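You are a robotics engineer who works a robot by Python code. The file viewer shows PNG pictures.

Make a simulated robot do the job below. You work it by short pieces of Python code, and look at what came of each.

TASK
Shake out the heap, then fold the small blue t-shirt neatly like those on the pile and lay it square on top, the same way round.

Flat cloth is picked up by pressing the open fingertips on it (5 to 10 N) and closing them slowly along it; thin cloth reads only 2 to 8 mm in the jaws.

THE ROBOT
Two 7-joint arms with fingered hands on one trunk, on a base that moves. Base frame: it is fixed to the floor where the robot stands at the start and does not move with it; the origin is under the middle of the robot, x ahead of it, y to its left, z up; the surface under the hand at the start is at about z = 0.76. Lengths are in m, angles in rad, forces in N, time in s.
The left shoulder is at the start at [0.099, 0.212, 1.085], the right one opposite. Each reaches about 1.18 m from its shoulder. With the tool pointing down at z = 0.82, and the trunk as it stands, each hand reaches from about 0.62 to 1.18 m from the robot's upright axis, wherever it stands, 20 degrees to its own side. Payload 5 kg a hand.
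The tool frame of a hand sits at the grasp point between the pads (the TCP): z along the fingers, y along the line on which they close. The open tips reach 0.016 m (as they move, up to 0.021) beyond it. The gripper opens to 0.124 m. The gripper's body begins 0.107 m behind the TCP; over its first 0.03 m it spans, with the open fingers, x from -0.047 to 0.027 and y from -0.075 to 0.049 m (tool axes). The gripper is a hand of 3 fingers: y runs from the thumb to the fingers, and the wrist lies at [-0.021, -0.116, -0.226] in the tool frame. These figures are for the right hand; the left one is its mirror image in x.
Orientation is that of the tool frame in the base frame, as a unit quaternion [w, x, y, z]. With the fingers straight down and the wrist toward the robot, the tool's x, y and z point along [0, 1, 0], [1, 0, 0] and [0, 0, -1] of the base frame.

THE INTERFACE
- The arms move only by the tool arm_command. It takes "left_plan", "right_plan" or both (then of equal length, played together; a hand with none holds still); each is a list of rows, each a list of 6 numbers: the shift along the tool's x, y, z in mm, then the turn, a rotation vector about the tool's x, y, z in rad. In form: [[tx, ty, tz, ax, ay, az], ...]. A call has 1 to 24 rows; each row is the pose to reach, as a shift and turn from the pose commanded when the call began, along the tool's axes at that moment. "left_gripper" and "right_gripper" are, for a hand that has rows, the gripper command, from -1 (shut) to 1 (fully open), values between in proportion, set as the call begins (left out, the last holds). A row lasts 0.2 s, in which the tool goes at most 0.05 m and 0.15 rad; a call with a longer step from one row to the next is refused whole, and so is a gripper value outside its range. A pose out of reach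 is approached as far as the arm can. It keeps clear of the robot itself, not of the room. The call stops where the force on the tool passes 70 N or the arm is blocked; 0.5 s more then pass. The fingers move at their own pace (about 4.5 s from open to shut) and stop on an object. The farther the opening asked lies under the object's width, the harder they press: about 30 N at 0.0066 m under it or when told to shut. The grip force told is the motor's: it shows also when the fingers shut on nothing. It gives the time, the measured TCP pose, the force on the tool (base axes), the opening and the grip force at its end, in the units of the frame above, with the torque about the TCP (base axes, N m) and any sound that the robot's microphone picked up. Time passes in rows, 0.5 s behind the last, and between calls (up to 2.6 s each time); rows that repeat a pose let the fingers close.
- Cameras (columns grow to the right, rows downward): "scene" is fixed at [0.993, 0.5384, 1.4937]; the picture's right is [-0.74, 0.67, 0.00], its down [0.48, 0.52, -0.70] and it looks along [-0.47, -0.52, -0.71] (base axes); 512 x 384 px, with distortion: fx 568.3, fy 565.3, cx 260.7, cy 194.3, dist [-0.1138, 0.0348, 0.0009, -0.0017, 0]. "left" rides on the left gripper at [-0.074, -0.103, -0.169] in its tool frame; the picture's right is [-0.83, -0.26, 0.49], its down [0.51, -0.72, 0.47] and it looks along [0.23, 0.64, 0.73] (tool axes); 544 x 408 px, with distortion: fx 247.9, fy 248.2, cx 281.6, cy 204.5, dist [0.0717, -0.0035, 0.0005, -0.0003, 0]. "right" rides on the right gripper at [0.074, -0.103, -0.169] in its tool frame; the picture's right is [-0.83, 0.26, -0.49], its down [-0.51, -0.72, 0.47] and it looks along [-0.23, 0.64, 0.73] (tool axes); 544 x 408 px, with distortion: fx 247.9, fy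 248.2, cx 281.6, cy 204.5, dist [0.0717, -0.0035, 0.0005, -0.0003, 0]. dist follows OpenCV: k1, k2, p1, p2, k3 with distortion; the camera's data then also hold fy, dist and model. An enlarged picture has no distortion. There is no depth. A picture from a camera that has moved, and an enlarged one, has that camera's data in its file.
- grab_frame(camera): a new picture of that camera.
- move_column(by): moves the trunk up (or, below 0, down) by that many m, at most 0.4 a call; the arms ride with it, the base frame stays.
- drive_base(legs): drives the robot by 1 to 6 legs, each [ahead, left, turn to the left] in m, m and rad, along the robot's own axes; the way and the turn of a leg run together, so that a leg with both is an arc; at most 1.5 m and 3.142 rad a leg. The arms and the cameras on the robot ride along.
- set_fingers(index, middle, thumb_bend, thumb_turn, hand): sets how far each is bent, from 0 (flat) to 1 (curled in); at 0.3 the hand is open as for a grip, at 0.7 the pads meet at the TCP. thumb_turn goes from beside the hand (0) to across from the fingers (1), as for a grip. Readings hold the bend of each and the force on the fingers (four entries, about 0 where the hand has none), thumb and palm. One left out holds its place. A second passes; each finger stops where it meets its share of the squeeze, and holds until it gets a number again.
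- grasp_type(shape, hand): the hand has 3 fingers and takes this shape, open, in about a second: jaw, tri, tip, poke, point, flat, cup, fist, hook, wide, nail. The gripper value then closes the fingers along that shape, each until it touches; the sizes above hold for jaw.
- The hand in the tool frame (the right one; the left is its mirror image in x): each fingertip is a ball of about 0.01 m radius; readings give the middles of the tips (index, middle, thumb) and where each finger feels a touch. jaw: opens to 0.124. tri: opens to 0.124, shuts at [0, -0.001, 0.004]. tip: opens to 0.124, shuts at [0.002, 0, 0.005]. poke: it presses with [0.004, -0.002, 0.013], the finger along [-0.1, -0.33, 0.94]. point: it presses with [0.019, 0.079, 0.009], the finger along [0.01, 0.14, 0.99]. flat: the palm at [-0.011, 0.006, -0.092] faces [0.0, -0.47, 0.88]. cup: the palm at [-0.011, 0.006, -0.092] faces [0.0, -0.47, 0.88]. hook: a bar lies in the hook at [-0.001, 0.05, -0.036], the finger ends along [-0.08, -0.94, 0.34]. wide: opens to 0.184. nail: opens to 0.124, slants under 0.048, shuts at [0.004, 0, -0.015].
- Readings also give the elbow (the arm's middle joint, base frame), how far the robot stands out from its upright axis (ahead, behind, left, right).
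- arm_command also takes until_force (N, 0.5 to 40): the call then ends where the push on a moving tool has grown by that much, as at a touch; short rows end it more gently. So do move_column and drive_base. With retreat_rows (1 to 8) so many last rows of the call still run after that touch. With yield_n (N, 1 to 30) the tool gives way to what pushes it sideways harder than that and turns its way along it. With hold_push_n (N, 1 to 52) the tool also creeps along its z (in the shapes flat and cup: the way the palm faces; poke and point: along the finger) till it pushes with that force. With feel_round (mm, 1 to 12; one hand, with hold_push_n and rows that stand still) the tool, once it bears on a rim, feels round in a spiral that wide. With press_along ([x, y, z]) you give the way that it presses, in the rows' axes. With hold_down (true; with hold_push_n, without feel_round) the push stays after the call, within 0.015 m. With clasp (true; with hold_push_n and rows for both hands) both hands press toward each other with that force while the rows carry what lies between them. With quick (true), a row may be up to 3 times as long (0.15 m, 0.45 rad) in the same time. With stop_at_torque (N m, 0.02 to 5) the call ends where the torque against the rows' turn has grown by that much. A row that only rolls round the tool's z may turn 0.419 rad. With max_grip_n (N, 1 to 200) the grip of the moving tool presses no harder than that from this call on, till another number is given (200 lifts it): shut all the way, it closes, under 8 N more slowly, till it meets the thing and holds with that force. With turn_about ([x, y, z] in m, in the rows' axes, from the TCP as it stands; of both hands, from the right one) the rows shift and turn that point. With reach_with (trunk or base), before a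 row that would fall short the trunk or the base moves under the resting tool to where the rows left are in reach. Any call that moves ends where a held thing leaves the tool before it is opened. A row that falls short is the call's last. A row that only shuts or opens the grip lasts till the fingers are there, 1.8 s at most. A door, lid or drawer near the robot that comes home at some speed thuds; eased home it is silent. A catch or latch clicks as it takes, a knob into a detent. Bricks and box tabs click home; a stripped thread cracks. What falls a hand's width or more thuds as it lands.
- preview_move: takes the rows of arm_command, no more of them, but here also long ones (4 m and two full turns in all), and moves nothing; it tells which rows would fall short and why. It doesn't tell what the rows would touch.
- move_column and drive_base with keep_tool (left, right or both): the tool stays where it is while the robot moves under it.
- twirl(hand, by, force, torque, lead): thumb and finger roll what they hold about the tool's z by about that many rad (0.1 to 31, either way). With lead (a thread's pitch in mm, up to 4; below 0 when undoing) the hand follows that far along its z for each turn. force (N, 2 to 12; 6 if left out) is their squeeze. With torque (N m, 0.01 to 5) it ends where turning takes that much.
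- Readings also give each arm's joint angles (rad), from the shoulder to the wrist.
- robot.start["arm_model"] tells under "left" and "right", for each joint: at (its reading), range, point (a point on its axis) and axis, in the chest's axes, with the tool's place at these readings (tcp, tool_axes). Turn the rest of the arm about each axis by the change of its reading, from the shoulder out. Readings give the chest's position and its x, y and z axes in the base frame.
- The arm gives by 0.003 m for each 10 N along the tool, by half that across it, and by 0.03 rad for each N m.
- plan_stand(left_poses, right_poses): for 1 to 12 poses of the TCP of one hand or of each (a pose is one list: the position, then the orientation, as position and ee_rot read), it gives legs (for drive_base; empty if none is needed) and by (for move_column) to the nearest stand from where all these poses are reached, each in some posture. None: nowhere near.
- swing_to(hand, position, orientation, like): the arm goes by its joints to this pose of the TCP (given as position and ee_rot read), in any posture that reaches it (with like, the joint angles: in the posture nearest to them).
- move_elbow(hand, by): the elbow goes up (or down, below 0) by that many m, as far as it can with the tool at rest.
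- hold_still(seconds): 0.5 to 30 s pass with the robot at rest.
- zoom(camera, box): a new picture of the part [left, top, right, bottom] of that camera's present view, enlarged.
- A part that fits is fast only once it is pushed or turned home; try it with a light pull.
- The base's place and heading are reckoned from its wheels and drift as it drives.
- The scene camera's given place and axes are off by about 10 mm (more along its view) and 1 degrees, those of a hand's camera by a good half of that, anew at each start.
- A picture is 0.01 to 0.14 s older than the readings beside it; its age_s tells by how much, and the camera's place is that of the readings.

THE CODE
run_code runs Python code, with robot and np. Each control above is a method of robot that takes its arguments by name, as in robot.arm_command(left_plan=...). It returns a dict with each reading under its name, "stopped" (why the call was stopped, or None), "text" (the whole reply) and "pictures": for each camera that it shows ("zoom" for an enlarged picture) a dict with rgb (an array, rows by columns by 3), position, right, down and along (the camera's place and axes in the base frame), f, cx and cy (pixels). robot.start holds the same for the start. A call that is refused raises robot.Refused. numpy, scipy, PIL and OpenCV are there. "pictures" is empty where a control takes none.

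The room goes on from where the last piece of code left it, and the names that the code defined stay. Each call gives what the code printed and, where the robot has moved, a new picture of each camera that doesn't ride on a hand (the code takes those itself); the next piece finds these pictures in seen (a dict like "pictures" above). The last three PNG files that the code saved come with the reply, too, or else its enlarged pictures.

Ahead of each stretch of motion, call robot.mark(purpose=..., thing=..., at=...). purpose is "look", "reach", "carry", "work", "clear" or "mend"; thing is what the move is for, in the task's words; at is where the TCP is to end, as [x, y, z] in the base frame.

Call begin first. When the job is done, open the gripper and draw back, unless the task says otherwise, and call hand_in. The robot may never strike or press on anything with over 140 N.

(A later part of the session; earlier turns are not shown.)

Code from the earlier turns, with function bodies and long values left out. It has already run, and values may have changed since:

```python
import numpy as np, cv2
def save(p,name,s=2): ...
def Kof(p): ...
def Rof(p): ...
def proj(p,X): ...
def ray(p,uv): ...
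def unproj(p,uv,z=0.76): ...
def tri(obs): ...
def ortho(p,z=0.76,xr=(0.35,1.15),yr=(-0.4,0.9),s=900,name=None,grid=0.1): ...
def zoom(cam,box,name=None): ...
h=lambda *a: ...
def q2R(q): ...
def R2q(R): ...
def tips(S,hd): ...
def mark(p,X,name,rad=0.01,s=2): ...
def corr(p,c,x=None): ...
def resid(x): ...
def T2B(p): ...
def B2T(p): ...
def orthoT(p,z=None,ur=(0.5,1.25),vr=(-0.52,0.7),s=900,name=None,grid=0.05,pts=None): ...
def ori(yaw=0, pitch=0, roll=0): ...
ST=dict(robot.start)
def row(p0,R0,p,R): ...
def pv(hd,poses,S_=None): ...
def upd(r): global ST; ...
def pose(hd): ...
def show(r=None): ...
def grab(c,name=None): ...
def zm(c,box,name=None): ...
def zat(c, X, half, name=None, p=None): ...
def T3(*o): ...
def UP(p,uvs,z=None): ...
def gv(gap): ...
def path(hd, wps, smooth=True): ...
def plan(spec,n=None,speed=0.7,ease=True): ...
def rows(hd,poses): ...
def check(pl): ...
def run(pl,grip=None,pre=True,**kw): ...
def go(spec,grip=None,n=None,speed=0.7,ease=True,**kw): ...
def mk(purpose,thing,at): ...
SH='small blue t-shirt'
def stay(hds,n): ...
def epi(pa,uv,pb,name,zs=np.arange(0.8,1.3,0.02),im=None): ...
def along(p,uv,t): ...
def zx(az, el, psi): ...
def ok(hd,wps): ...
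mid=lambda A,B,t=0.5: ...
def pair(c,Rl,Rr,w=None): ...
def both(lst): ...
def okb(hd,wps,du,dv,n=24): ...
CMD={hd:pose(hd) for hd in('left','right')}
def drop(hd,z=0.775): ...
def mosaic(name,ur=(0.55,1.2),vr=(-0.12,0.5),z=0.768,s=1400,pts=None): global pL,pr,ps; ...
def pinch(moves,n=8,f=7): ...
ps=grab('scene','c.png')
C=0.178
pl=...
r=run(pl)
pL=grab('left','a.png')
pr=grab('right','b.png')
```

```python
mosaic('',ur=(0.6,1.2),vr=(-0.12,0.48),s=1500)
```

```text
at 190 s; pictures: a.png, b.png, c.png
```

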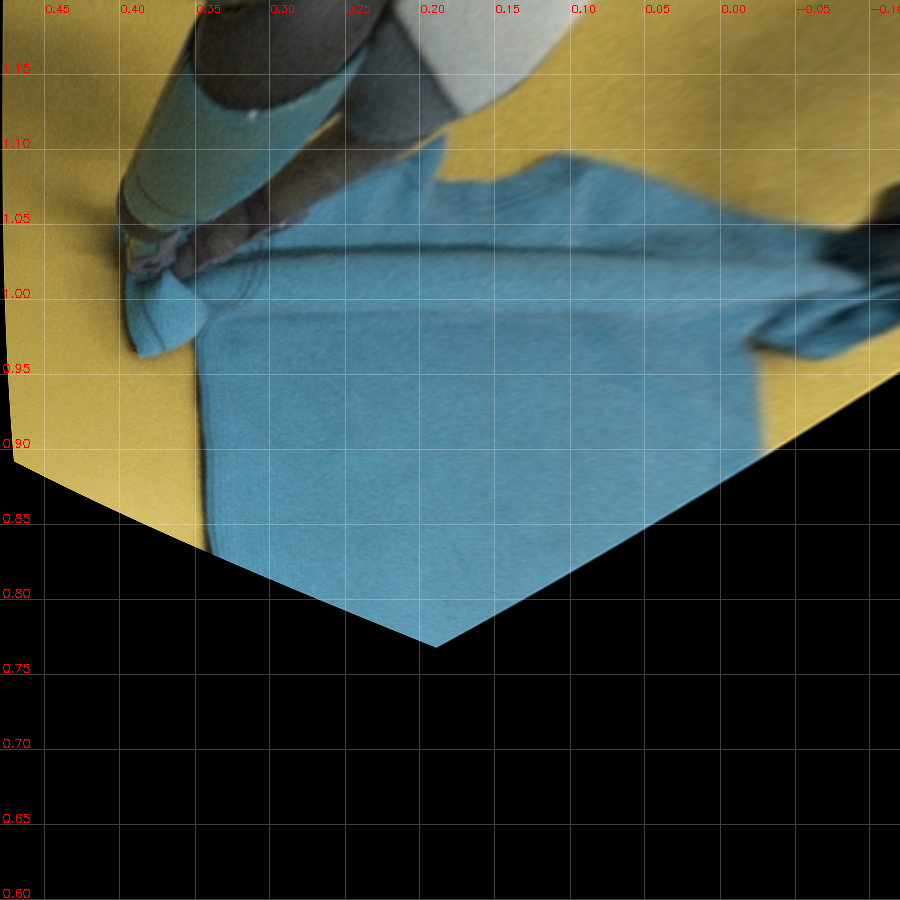

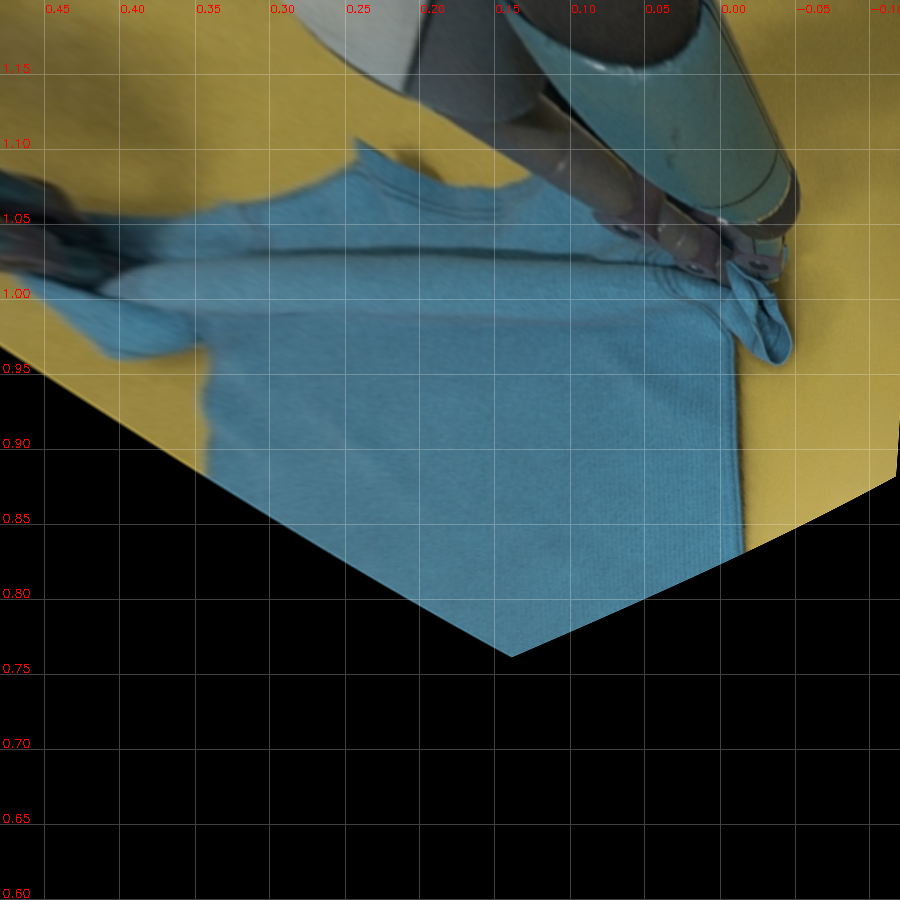

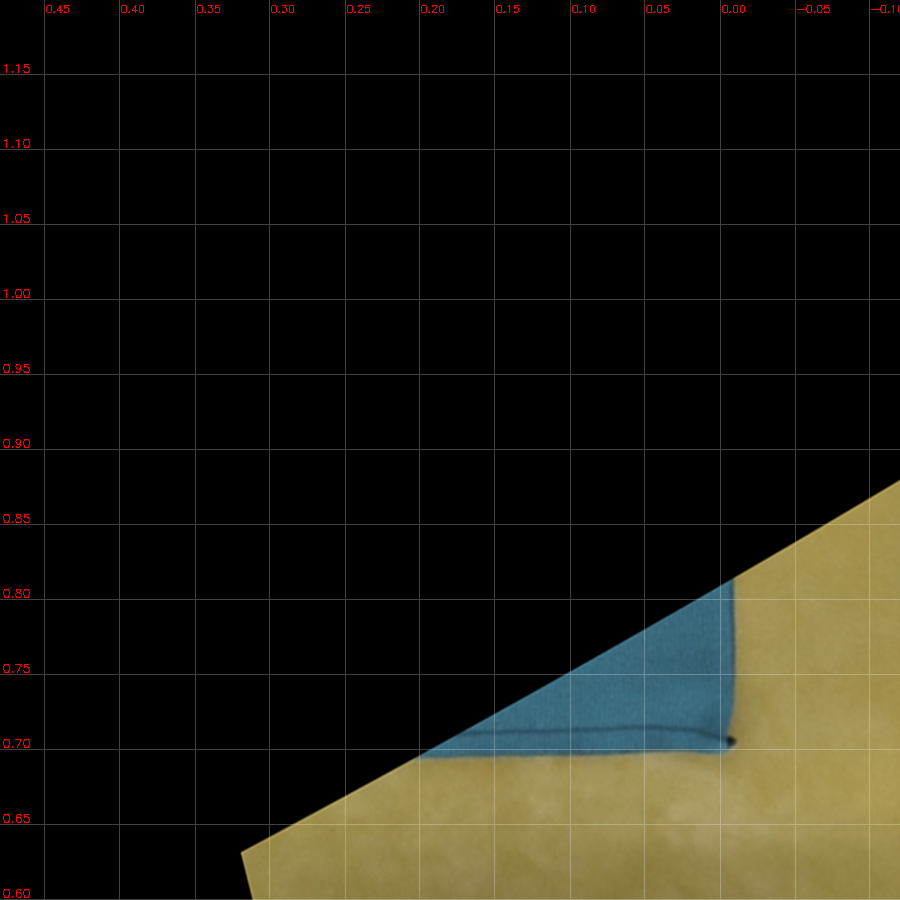

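```python
import inspect
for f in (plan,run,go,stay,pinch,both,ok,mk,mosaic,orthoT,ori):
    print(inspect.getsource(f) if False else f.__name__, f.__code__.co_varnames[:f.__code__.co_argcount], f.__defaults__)
print({hd:pose(hd)[0] for hd in ('left','right')})
print(CMD)
pl=grab('left','a.png'); pr=grab('right','b.png'); ps=grab('scene','c.png')
```

```text
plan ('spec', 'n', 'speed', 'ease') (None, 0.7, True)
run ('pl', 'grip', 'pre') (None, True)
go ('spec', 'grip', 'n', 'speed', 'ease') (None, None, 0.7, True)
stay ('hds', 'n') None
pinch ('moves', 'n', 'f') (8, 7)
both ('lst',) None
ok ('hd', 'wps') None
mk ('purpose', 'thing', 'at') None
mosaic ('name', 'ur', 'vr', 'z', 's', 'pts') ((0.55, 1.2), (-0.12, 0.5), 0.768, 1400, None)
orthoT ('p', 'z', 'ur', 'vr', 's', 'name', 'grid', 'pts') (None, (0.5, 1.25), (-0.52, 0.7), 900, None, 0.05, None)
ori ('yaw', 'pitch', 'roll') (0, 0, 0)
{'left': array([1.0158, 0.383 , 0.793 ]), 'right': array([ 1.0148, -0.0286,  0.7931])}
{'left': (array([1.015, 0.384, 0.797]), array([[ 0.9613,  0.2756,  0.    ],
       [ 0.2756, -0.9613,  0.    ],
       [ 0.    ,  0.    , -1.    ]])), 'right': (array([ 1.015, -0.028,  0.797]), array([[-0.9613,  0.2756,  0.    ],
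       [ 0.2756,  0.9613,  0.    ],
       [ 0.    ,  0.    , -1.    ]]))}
at 190 s; pictures: a.png, b.png, c.png
```

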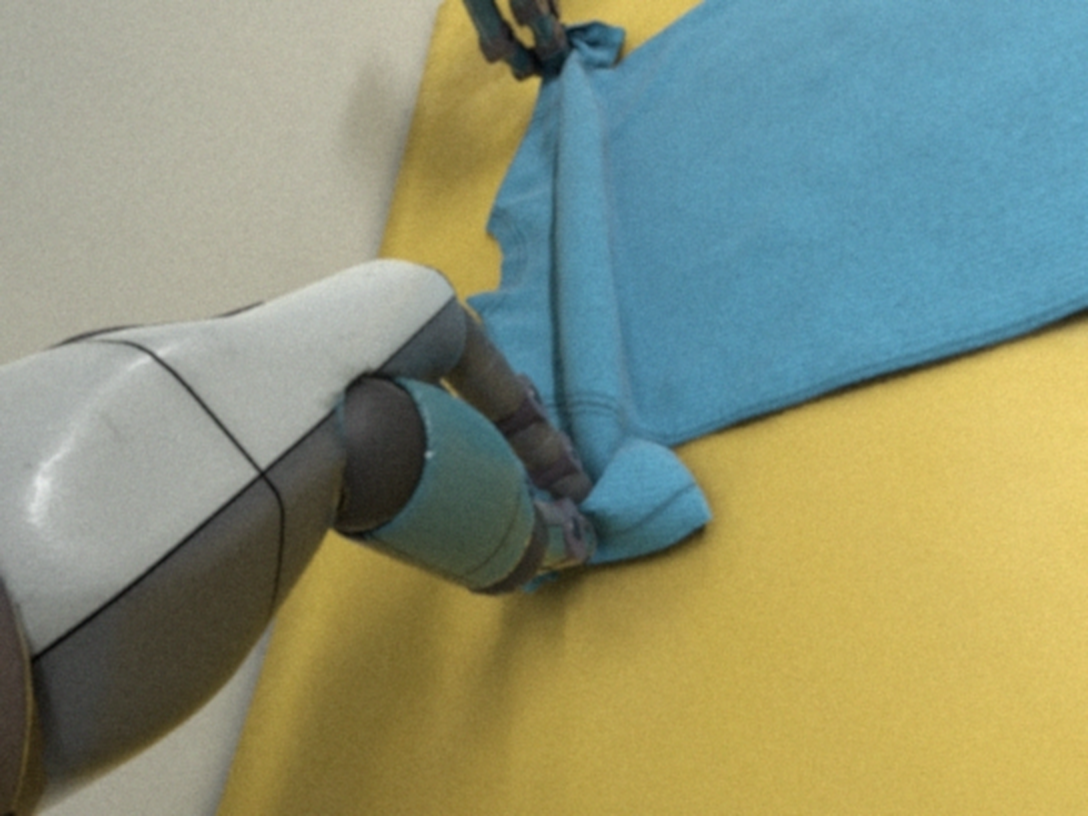

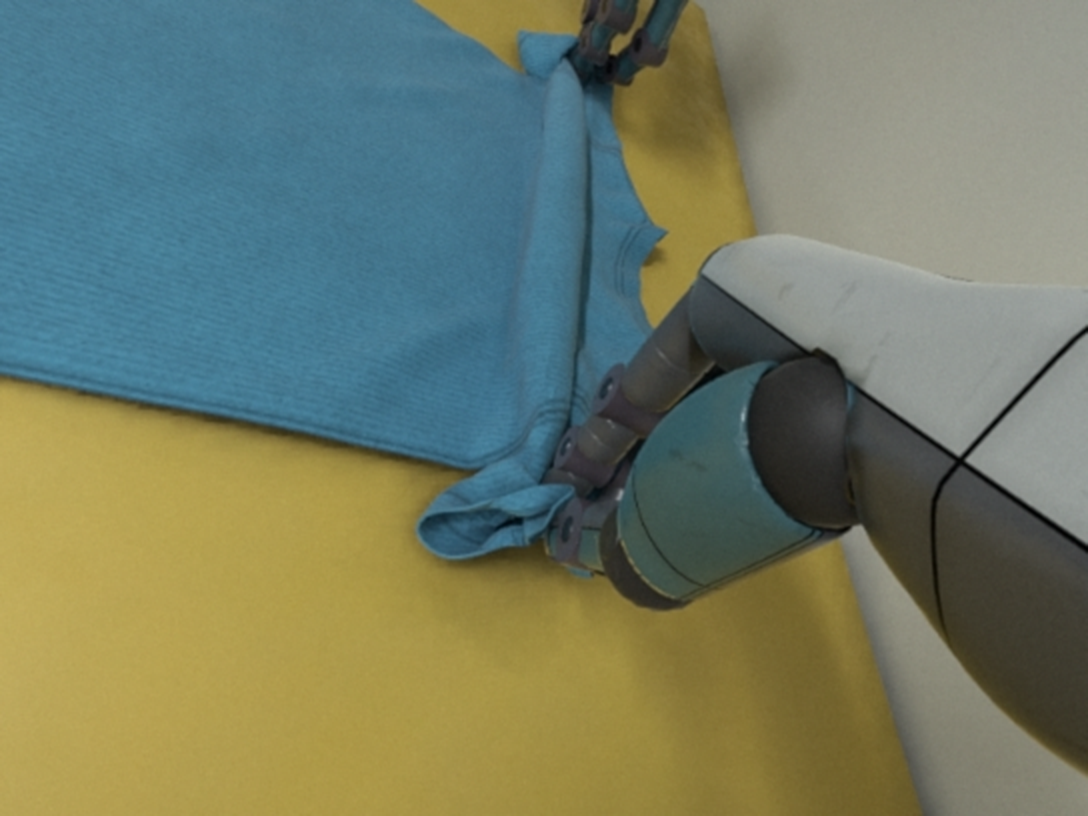

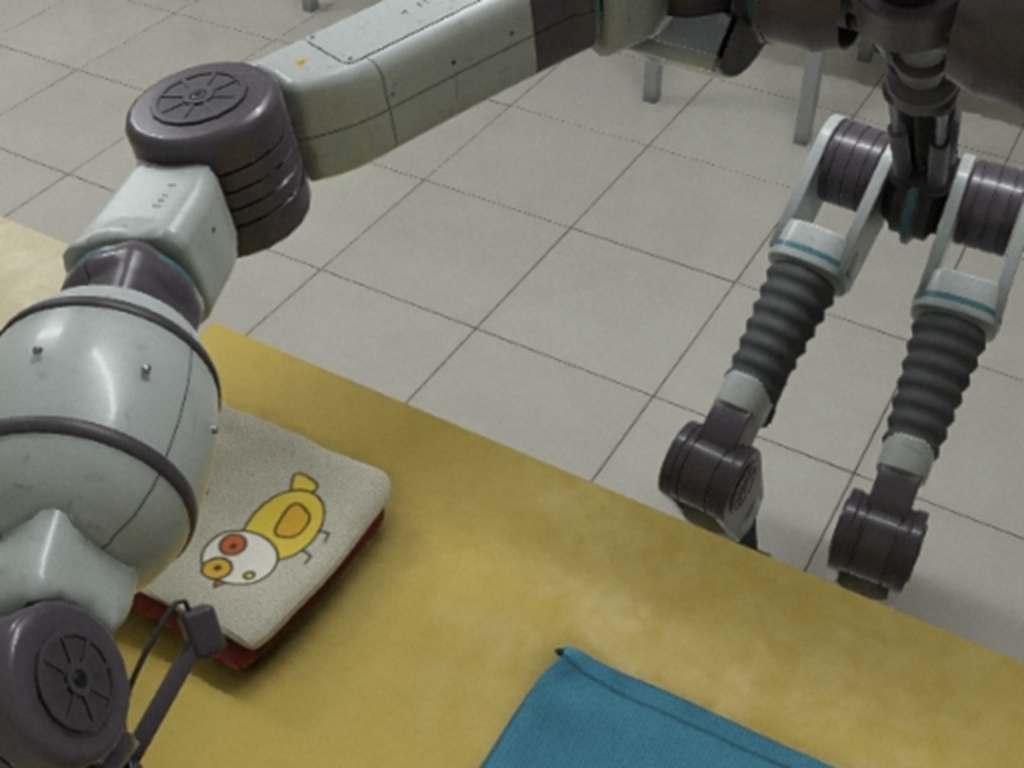

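```python
mosaic('',ur=(0.65,1.25),vr=(-0.12,0.48),s=1500)
```

```text
at 190 s; pictures: a.png, b.png, c.png
```

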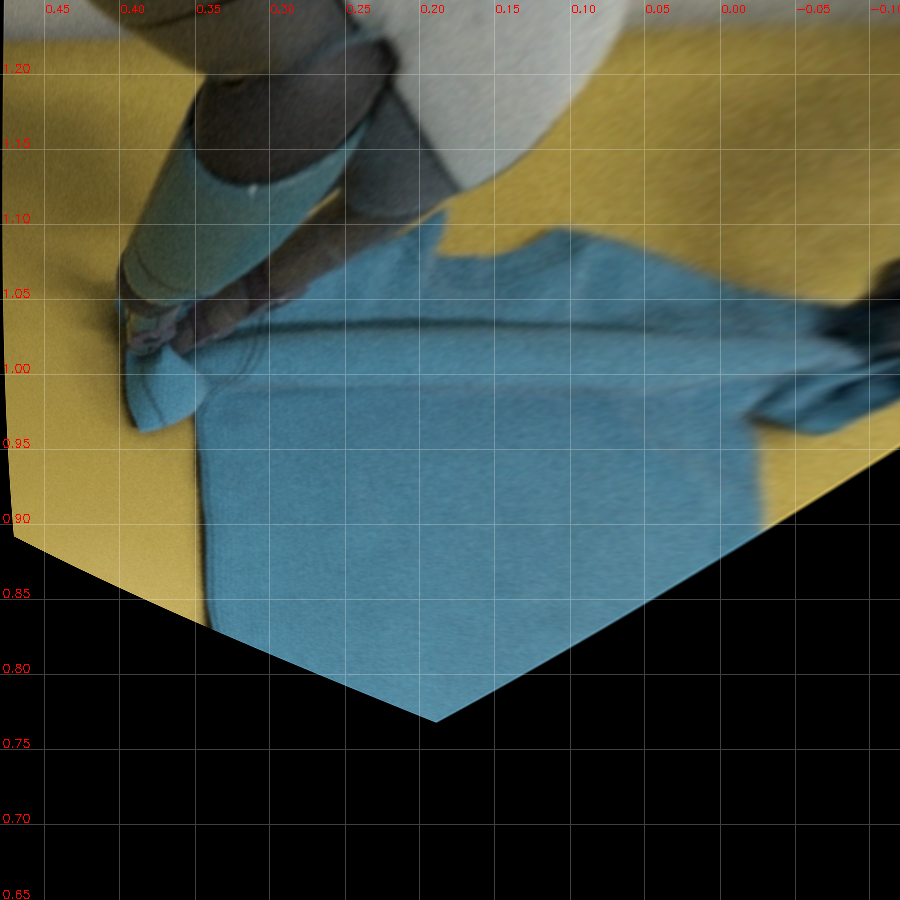

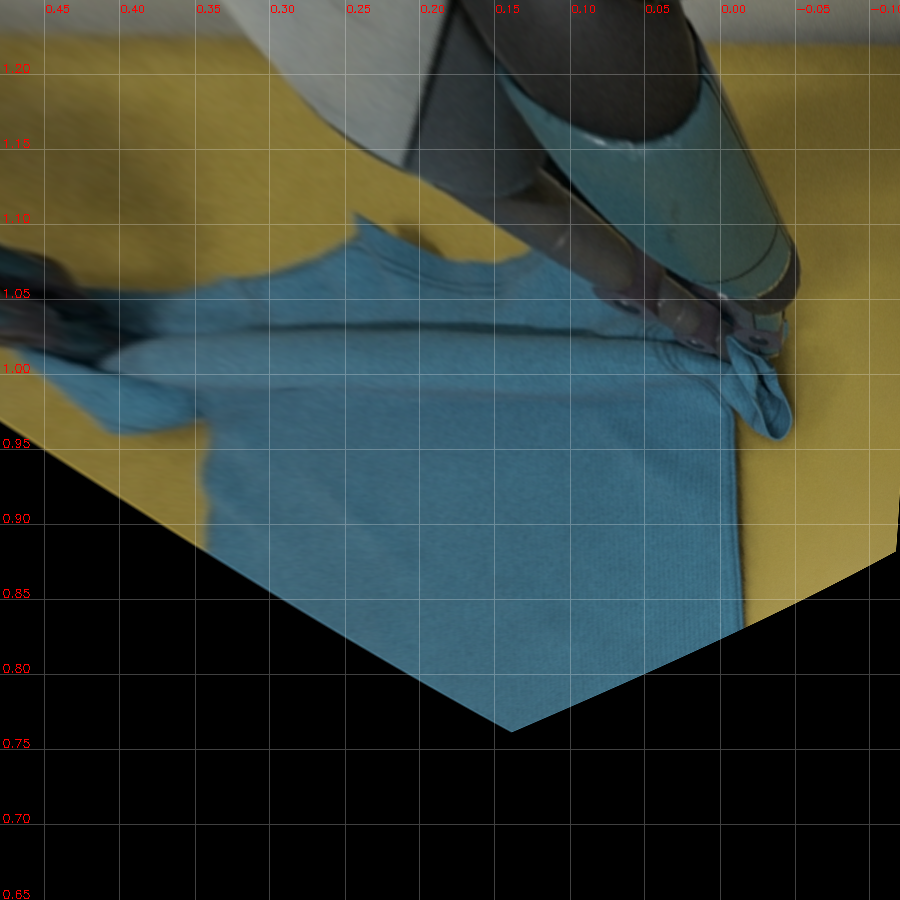

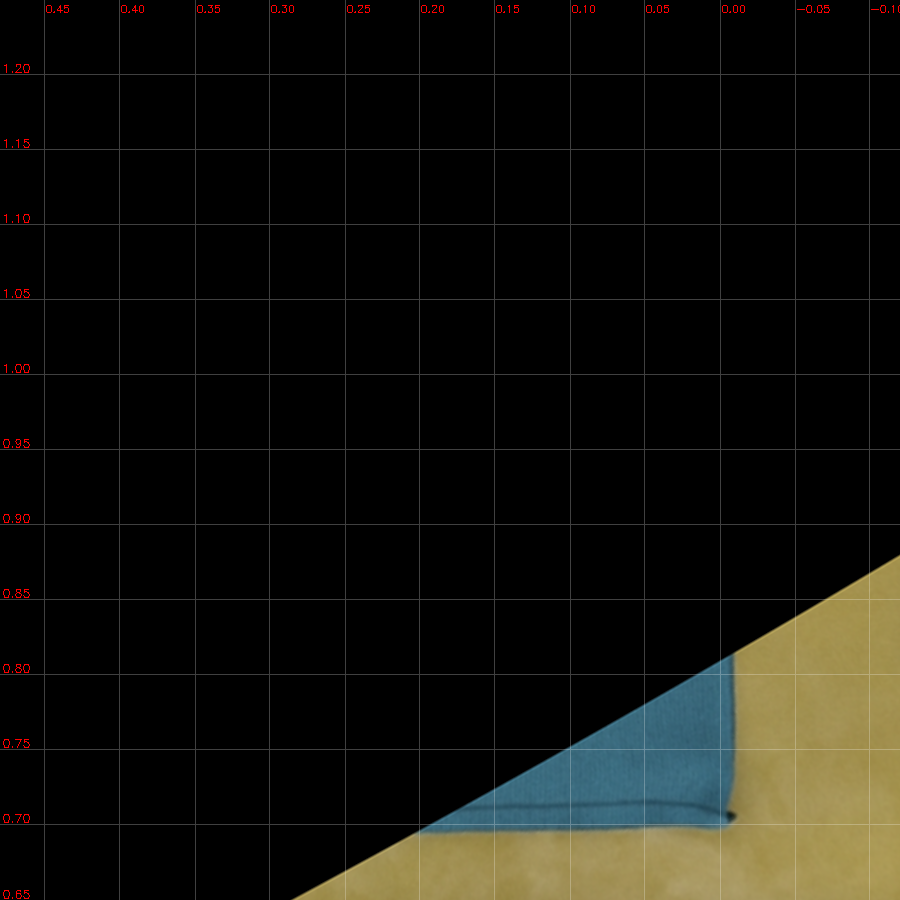

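```python
mk('mend',SH,[0.965,0.384,0.786])
r=go({'left':[([0.985,0.385,0.795],None),([0.965,0.385,0.786],None)],'right':[([0.985,-0.029,0.795],None),([0.965,-0.029,0.786],None)]},n=5)
show(r)
pl=grab('left','a.png'); pr=grab('right','b.png')
orthoT(pr,0.768,(0.65,1.25),(-0.12,0.48),1500,'c.png')
```

```text
stopped: None | t 191.8
left [0.9659 0.3845 0.7828] yaw -74 z [-0.   -0.01 -1.  ] F [ 0.5 -0.1  2. ] gap 0.0 grip 29.8 [0.0, 0.0, 0.1, 0.0, 0.0, 0.0]
right [ 0.9649 -0.029   0.7825] yaw 74 z [ 0. -0. -1.] F [ 0.5 -0.1  1.3] gap 0.0 grip 30.1 [0.1, 0.0, 0.1, 0.0, 0.1, 0.0]
at 192 s; pictures: scene, a.png, b.png, c.png
```

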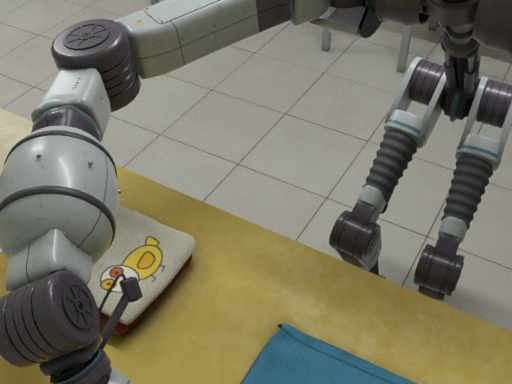

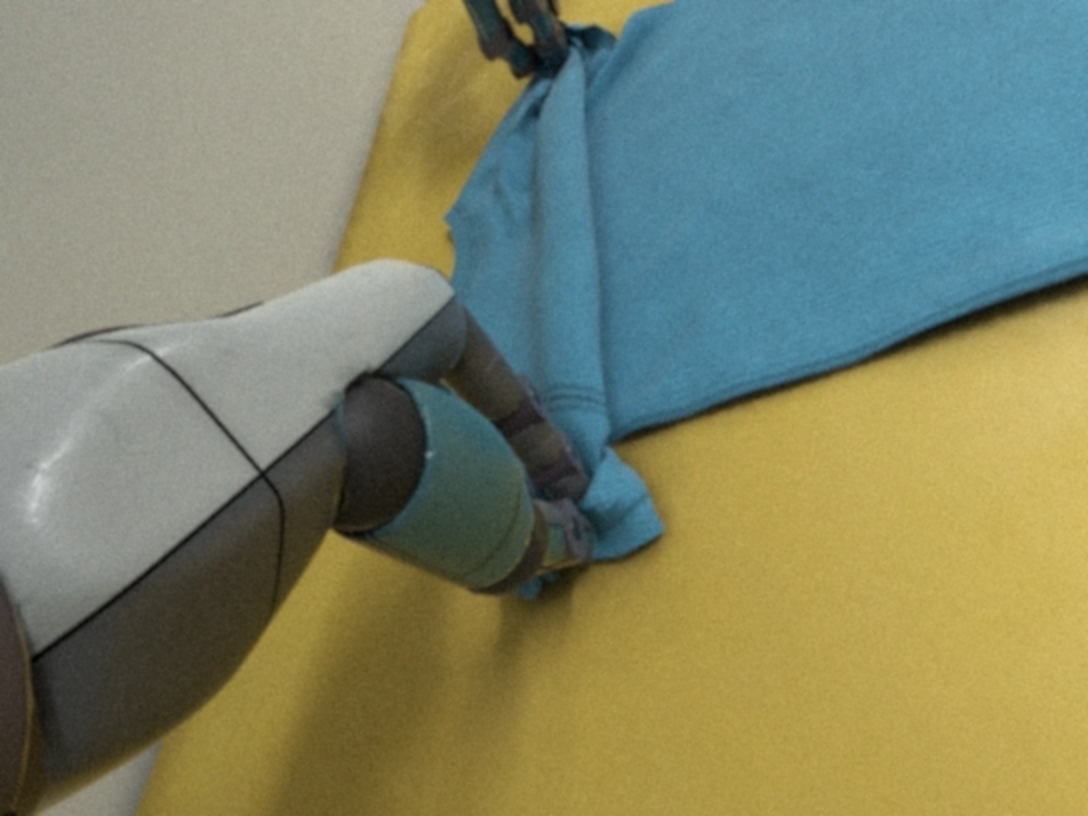

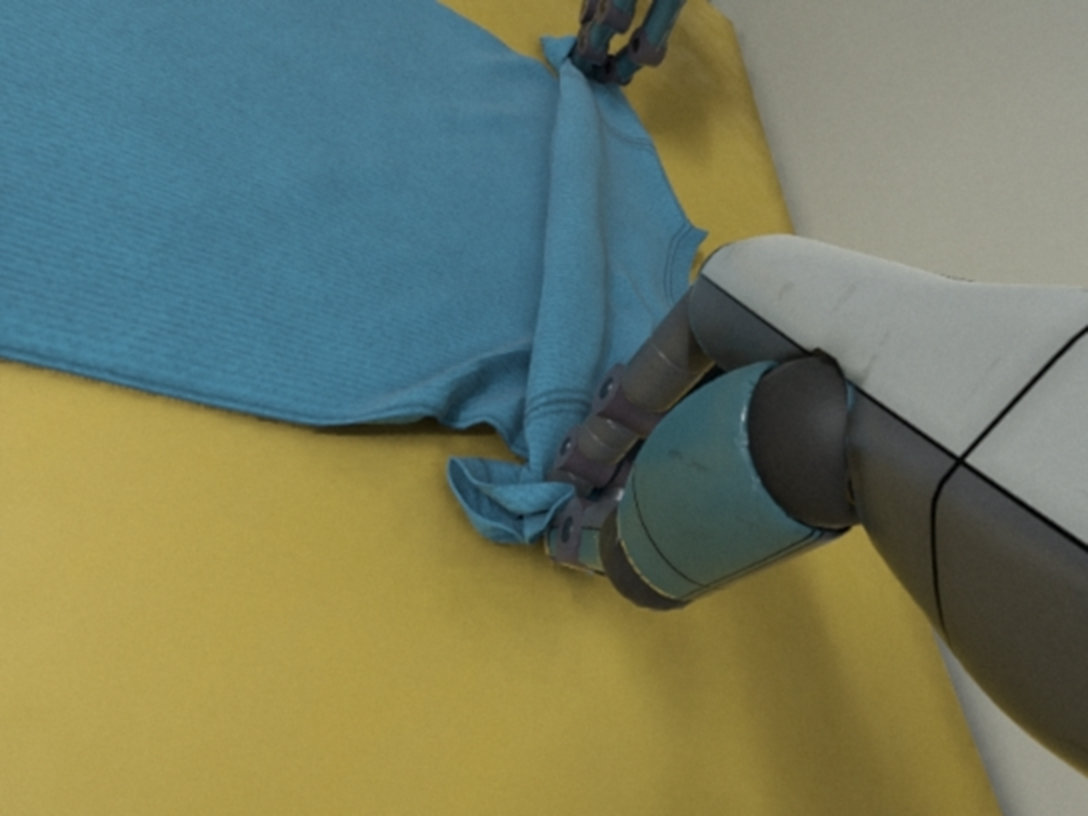

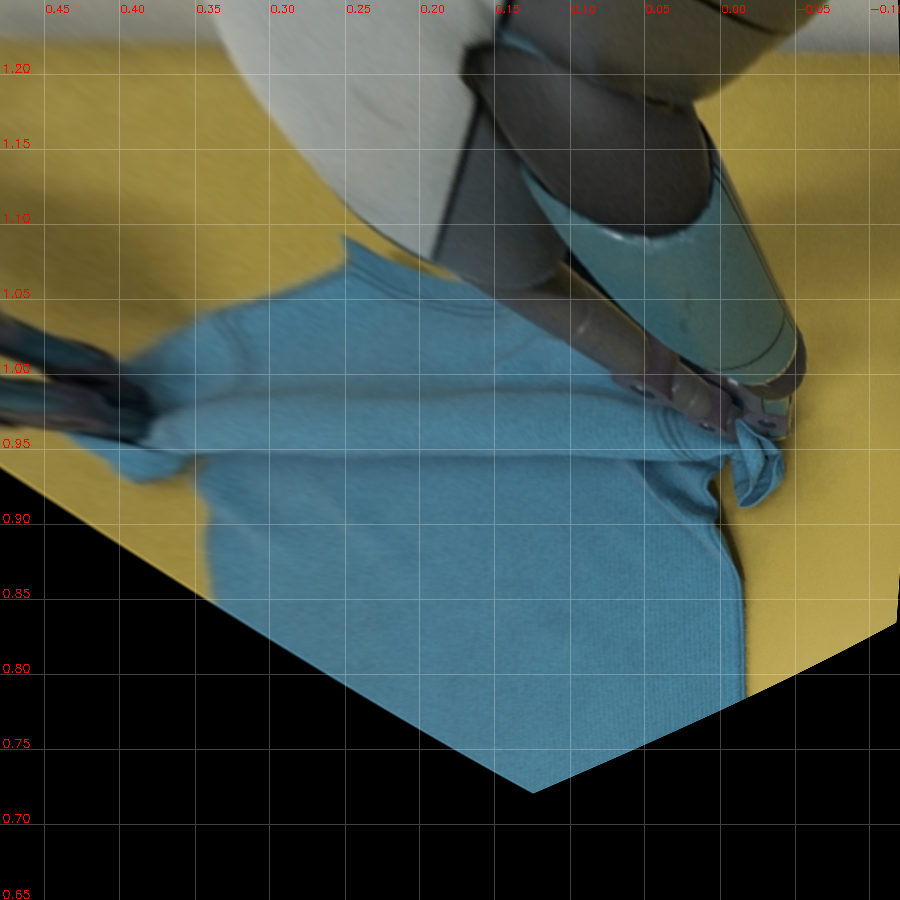

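```python
mk('mend',SH,[1.02,0.384,0.785])
r=go({'left':[([1.02,0.384,0.785],None)],'right':[([1.02,-0.028,0.785],None)]},n=5)
show(r)
pl=grab('left','a.png'); pr=grab('right','b.png')
orthoT(pr,0.768,(0.65,1.25),(-0.12,0.48),1500,'c.png')
```

```text
stopped: None | t 193.9
left [1.0206 0.3829 0.7819] yaw -74 z [-0.   -0.01 -1.  ] F [-0.4  0.1  2.3] gap 0.0 grip 30.3 [0.0, 0.0, 0.1, 0.1, 0.0, 0.0]
right [ 1.0199 -0.0274  0.7817] yaw 74 z [ 0.  0. -1.] F [-0.4 -0.2  1.2] gap 0.0 grip 30.3 [0.0, 0.1, 0.0, 0.1, 0.1, 0.0]
at 194 s; pictures: scene, a.png, b.png, c.png
```

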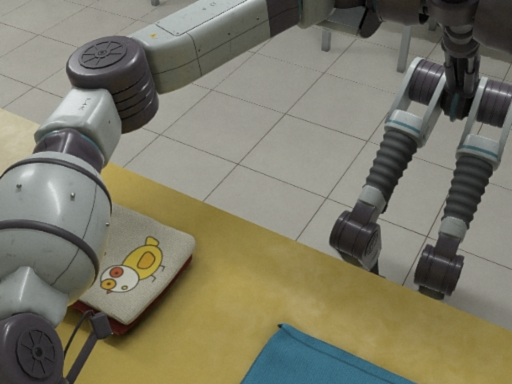

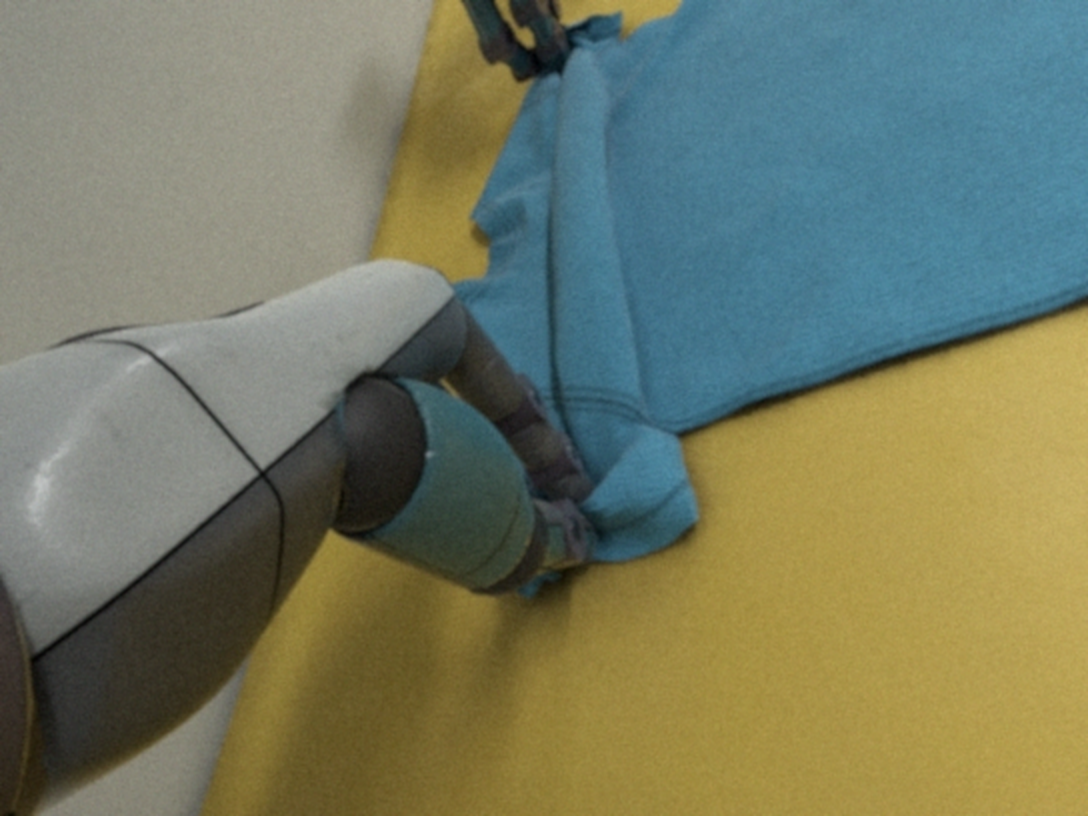

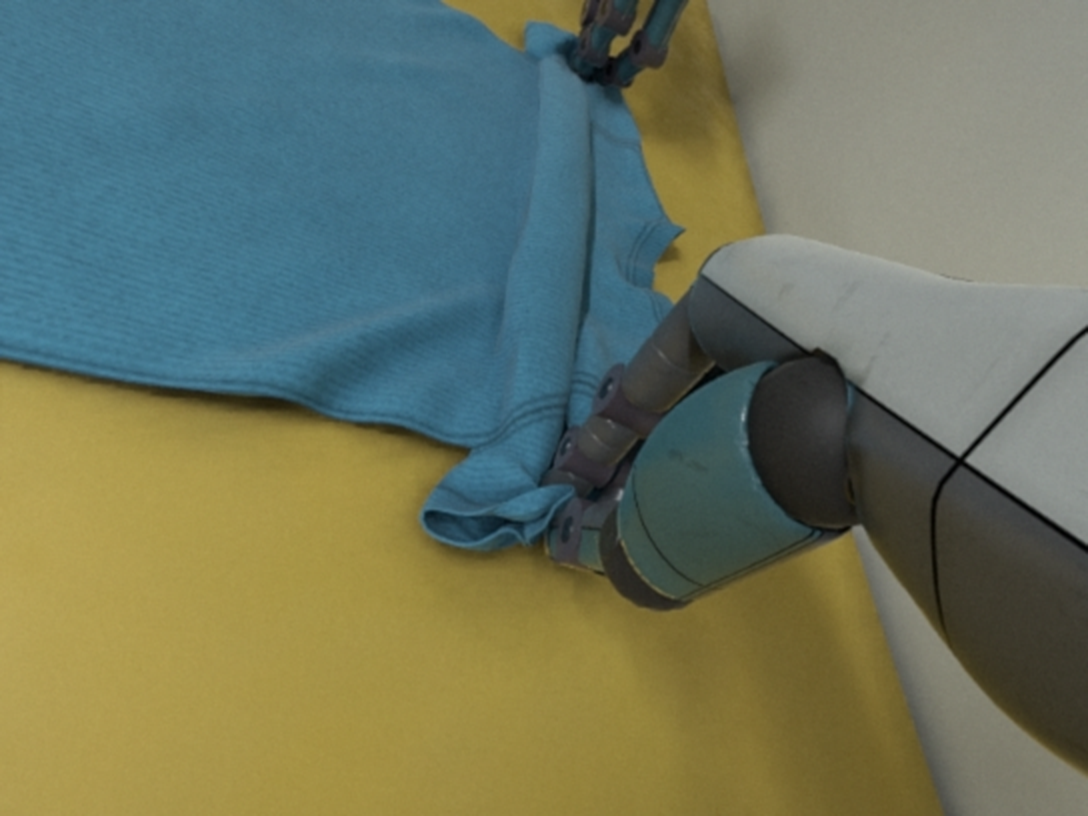

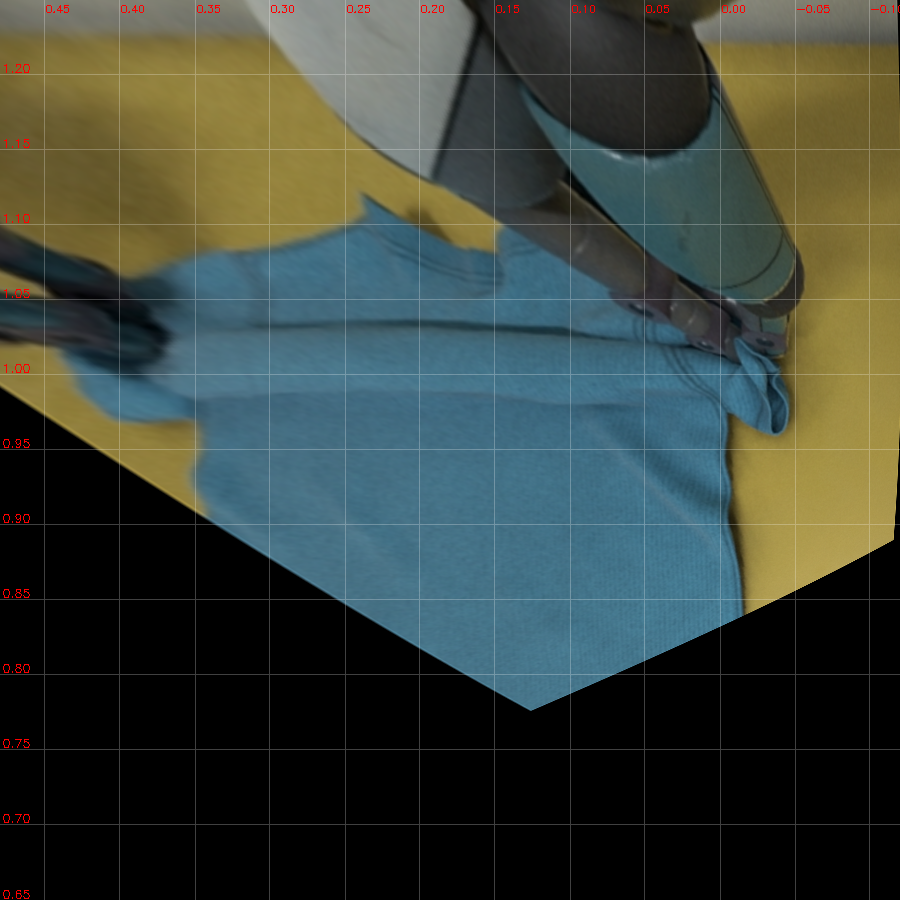

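```python
print('joints',np.round(ST['left']['joints'],2) if 'left' in ST and 'joints' in ST['left'] else [k for k in ST])
for hd,s in (('left',-1),('right',1)):
    for yw in (85,74,60):
        print(hd,'smooth',yw, ok(hd,[([1.04,0.166-s*0.1,0.85],ori(s*yw)),([1.07,0.166,0.785],ori(s*yw)),([1.11,0.166,0.785],ori(s*yw))]))
for hd,s,v0 in (('left',-1,-0.005),('right',1,0.34)):
    for yw in (85,70,50,30):
        print(hd,'far hem',yw, ok(hd,[([0.85,0.166,0.90],ori(s*yw)),([0.72,v0,0.785],ori(s*yw)),([0.72,v0-s*0.08,0.85],ori(s*yw)),([0.72,v0-s*0.15,0.79],ori(s*yw))]))
```

```text
joints ['stopped', 'text', 'clock', 'left_position', 'left_ee_rot', 'left_force', 'left_torque', 'left_finger_gap', 'left_gripper_force', 'left_shape', 'left_bend', 'left_finger forces', 'left_fingertips', 'left_joint angles', 'left_elbow', 'right_position', 'right_ee_rot', 'right_force', 'right_torque', 'right_finger_gap', 'right_gripper_force', 'right_shape', 'right_bend', 'right_finger forces', 'right_fingertips', 'right_joint angles', 'right_elbow', 'trunk travel left (down, up)', 'robot x, y, heading', 'stands out', 'chest position', 'chest axes', 'pictures', 'arm_model', "left joints allow a turn about the tool's z of", 'stopped in row 5 (left hand)', 'left_mean force', 'right_mean force', 'stopped in row 11 (left hand)', "right joints allow a turn about the tool's z of", 'right_touch']
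left smooth 85 left hand would fall short: row 5, 6, 7, 8, 9, 10, 11, 12, 13, 14, 15, 16 (row 5: joint 2 at its end (1 is at the shoulder); short by 0.011 m and 0.017 rad; the last pose is in reach with the trunk mo
left smooth 74 left hand would fall short: row 7, 8, 9, 10, 11, 12, 13, 14, 15, 16 (row 7: joint 2 at its end (1 is at the shoulder); short by 0.004 m and 0.0 rad; the last pose is in reach with the trunk moved by -
left smooth 60 left hand would fall short: row 10, 11, 12, 13, 14, 15, 16 (row 10: joint 2 at its end (1 is at the shoulder); short by 0.004 m and 0.0 rad; another posture of the arm reaches the last pose; with reac
right smooth 85 right hand would fall short: row 12, 13, 14, 15, 16 (row 12: joint 4 at its end (1 is at the shoulder); short by 0.014 m and 0.0 rad; no clear posture reaches the last pose from here; it does with the
right smooth 74 right hand would fall short: row 15, 16 (row 15: the arm is stretched; short by 0.018 m and 0.0 rad; the last pose is in reach with the trunk moved by -0.15 m; with reach_with the robot looks for a pl
right smooth 60 right hand would fall short: row 16 (row 16: the arm is stretched; short by 0.013 m and 0.0 rad; the last pose is in reach with the trunk moved by -0.05 m; with reach_with the robot looks for a place 
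left far hem 85 ok
left far hem 70 ok
left far hem 50 ok
left far hem 30 ok
right far hem 85 ok
right far hem 70 ok
right far hem 50 ok
right far hem 30 ok
at 194 s; pictures: scene
```

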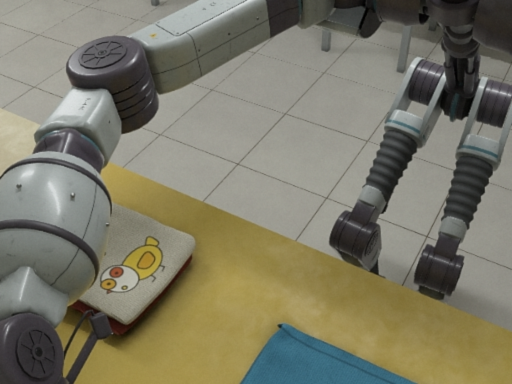

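```python
mk('clear',SH,[1.02,0.384,0.80])
r=run(stay(['left'],5),grip={'left':0.035},pre=False); show(r)
mk('reach',SH,[0.76,0.166,0.785])
pln=plan({'left':[([1.02,0.386,0.83],None),([0.90,0.30,0.87],ori(-80)),([0.76,0.166,0.81],ori(-86,-1))]})
print(len(pln['left']) if isinstance(pln,dict) else type(pln)); print(check(pln))
r=run(pln,grip={'left':0.075}); show(r)
pl=grab('left','a.png'); pr=grab('right','b.png')
orthoT(pr,0.768,(0.65,1.25),(-0.12,0.48),1500,'c.png')
print(np.round(tips(ST,'left'),4))
```

```text
stopped: None | t 196.1
left [1.0206 0.3831 0.7814] yaw -74 z [-0.   -0.01 -1.  ] F [-0.   0.6  0.8] gap 0.027 grip 1.4 [0.1, 0.0, 0.0, 0.0, 0.0, 0.0]
right [ 1.02   -0.0272  0.7817] yaw 74 z [ 0.  0. -1.] F [-0.3 -0.1  1.4] gap 0.0 grip 29.9 [0.1, 0.0, 0.1, 0.1, 0.0, 0.0]
12
every row is in reach
left fingertips at the last pose, as now bent (base frame): [[0.679, 0.358, 0.804], [0.701, 0.367, 0.804], [0.671, 0.401, 0.805]]
stopped: None | t 199.0
left [0.7607 0.1657 0.8082] yaw -86 z [-0.01  0.01 -1.  ] F [ 0.   0.1 -0.1] gap 0.075 grip 0.1 [0.1, 0.0, 0.0, 0.0, 0.1, 0.2]
right [ 1.0202 -0.0271  0.7815] yaw 74 z [ 0.  0. -1.] F [-0.4 -0.2  1.3] gap 0.0 grip 30.2 [0.1, 0.0, 0.0, 0.1, 0.1, 0.1]
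[[0.6865 0.3359 0.8033]
 [0.7095 0.345  0.8033]
 [0.6605 0.4273 0.8048]]
at 199 s; pictures: scene, a.png, b.png, c.png
```

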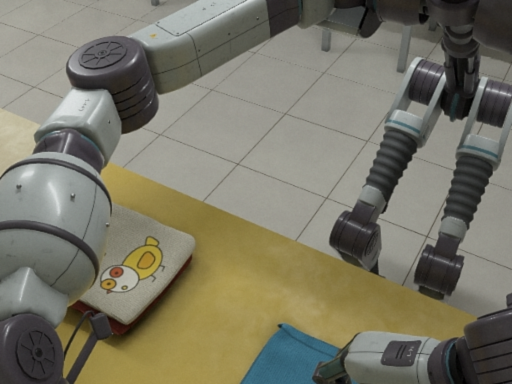

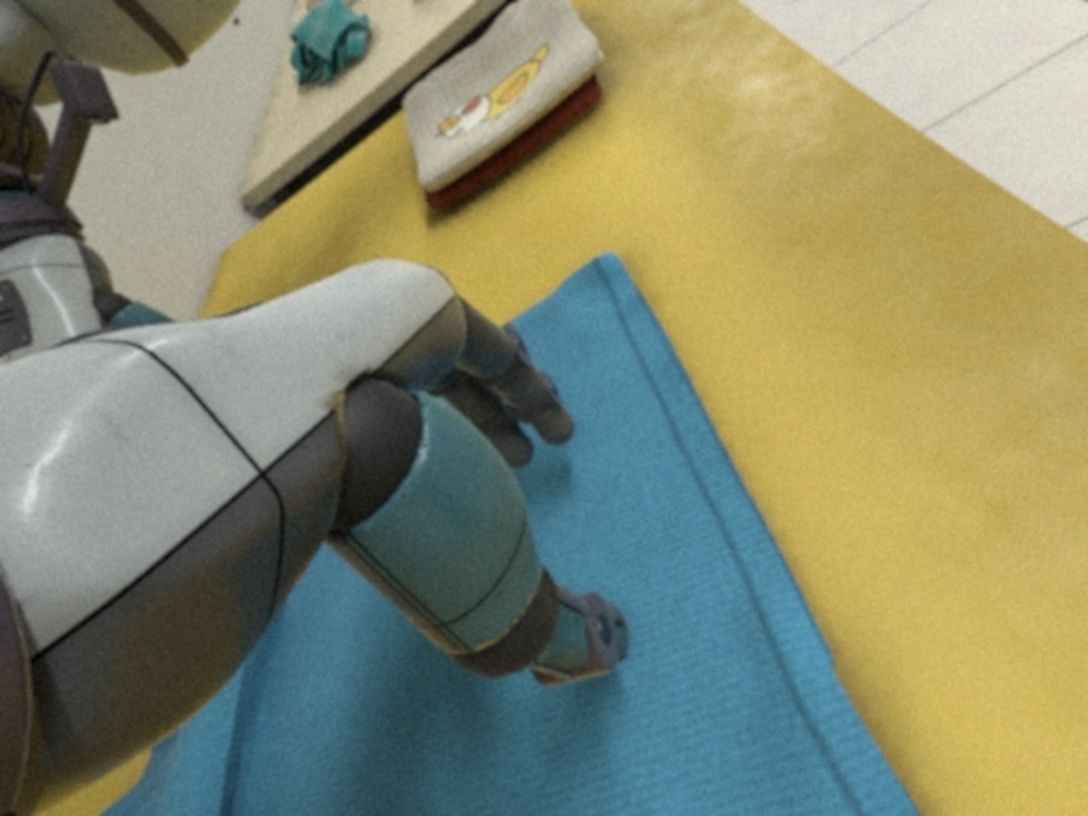

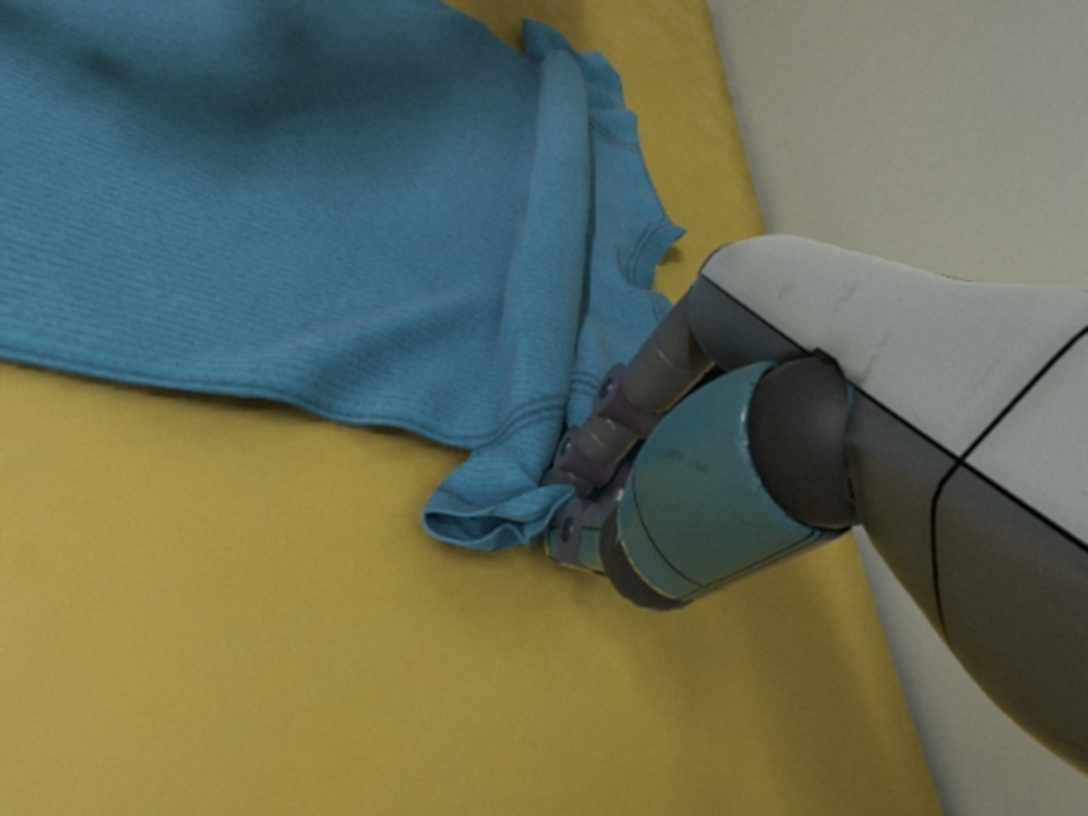

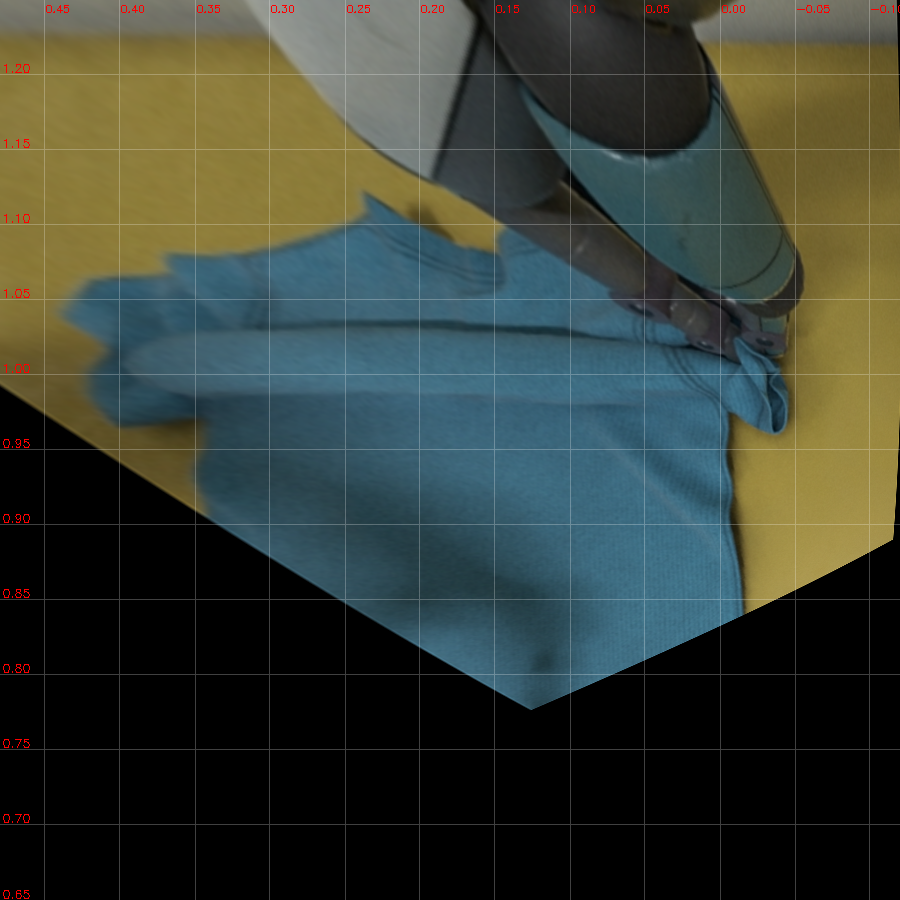

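```python
r=go({'left':[([0.76,0.166,0.773],None)]},n=6,ease=False,until_force=3); show(r)
CMD['left']=(pose('left')[0].copy(),CMD['left'][1])
zc=pose('left')[0][2]; print(zc)
```

```text
stopped: stopped in row 6 (left hand): the force on the tool changed by as much as was asked; the commanded pose now lies on the row's line, as far along as the tool got | t 200.9
left [0.7605 0.1651 0.7833] yaw -86 z [-0.01  0.01 -1.  ] F [0.6 0.6 2. ] gap 0.0755 grip 0.1 [0.0, 0.0, 0.1, 0.1, 0.0, 0.0]
right [ 1.0198 -0.0273  0.7817] yaw 74 z [ 0.  0. -1.] F [-0.2  0.1  1. ] gap 0.0 grip 30.2 [0.0, 0.1, 0.1, 0.0, 0.0, 0.0]
0.7833
at 201 s; pictures: scene
```

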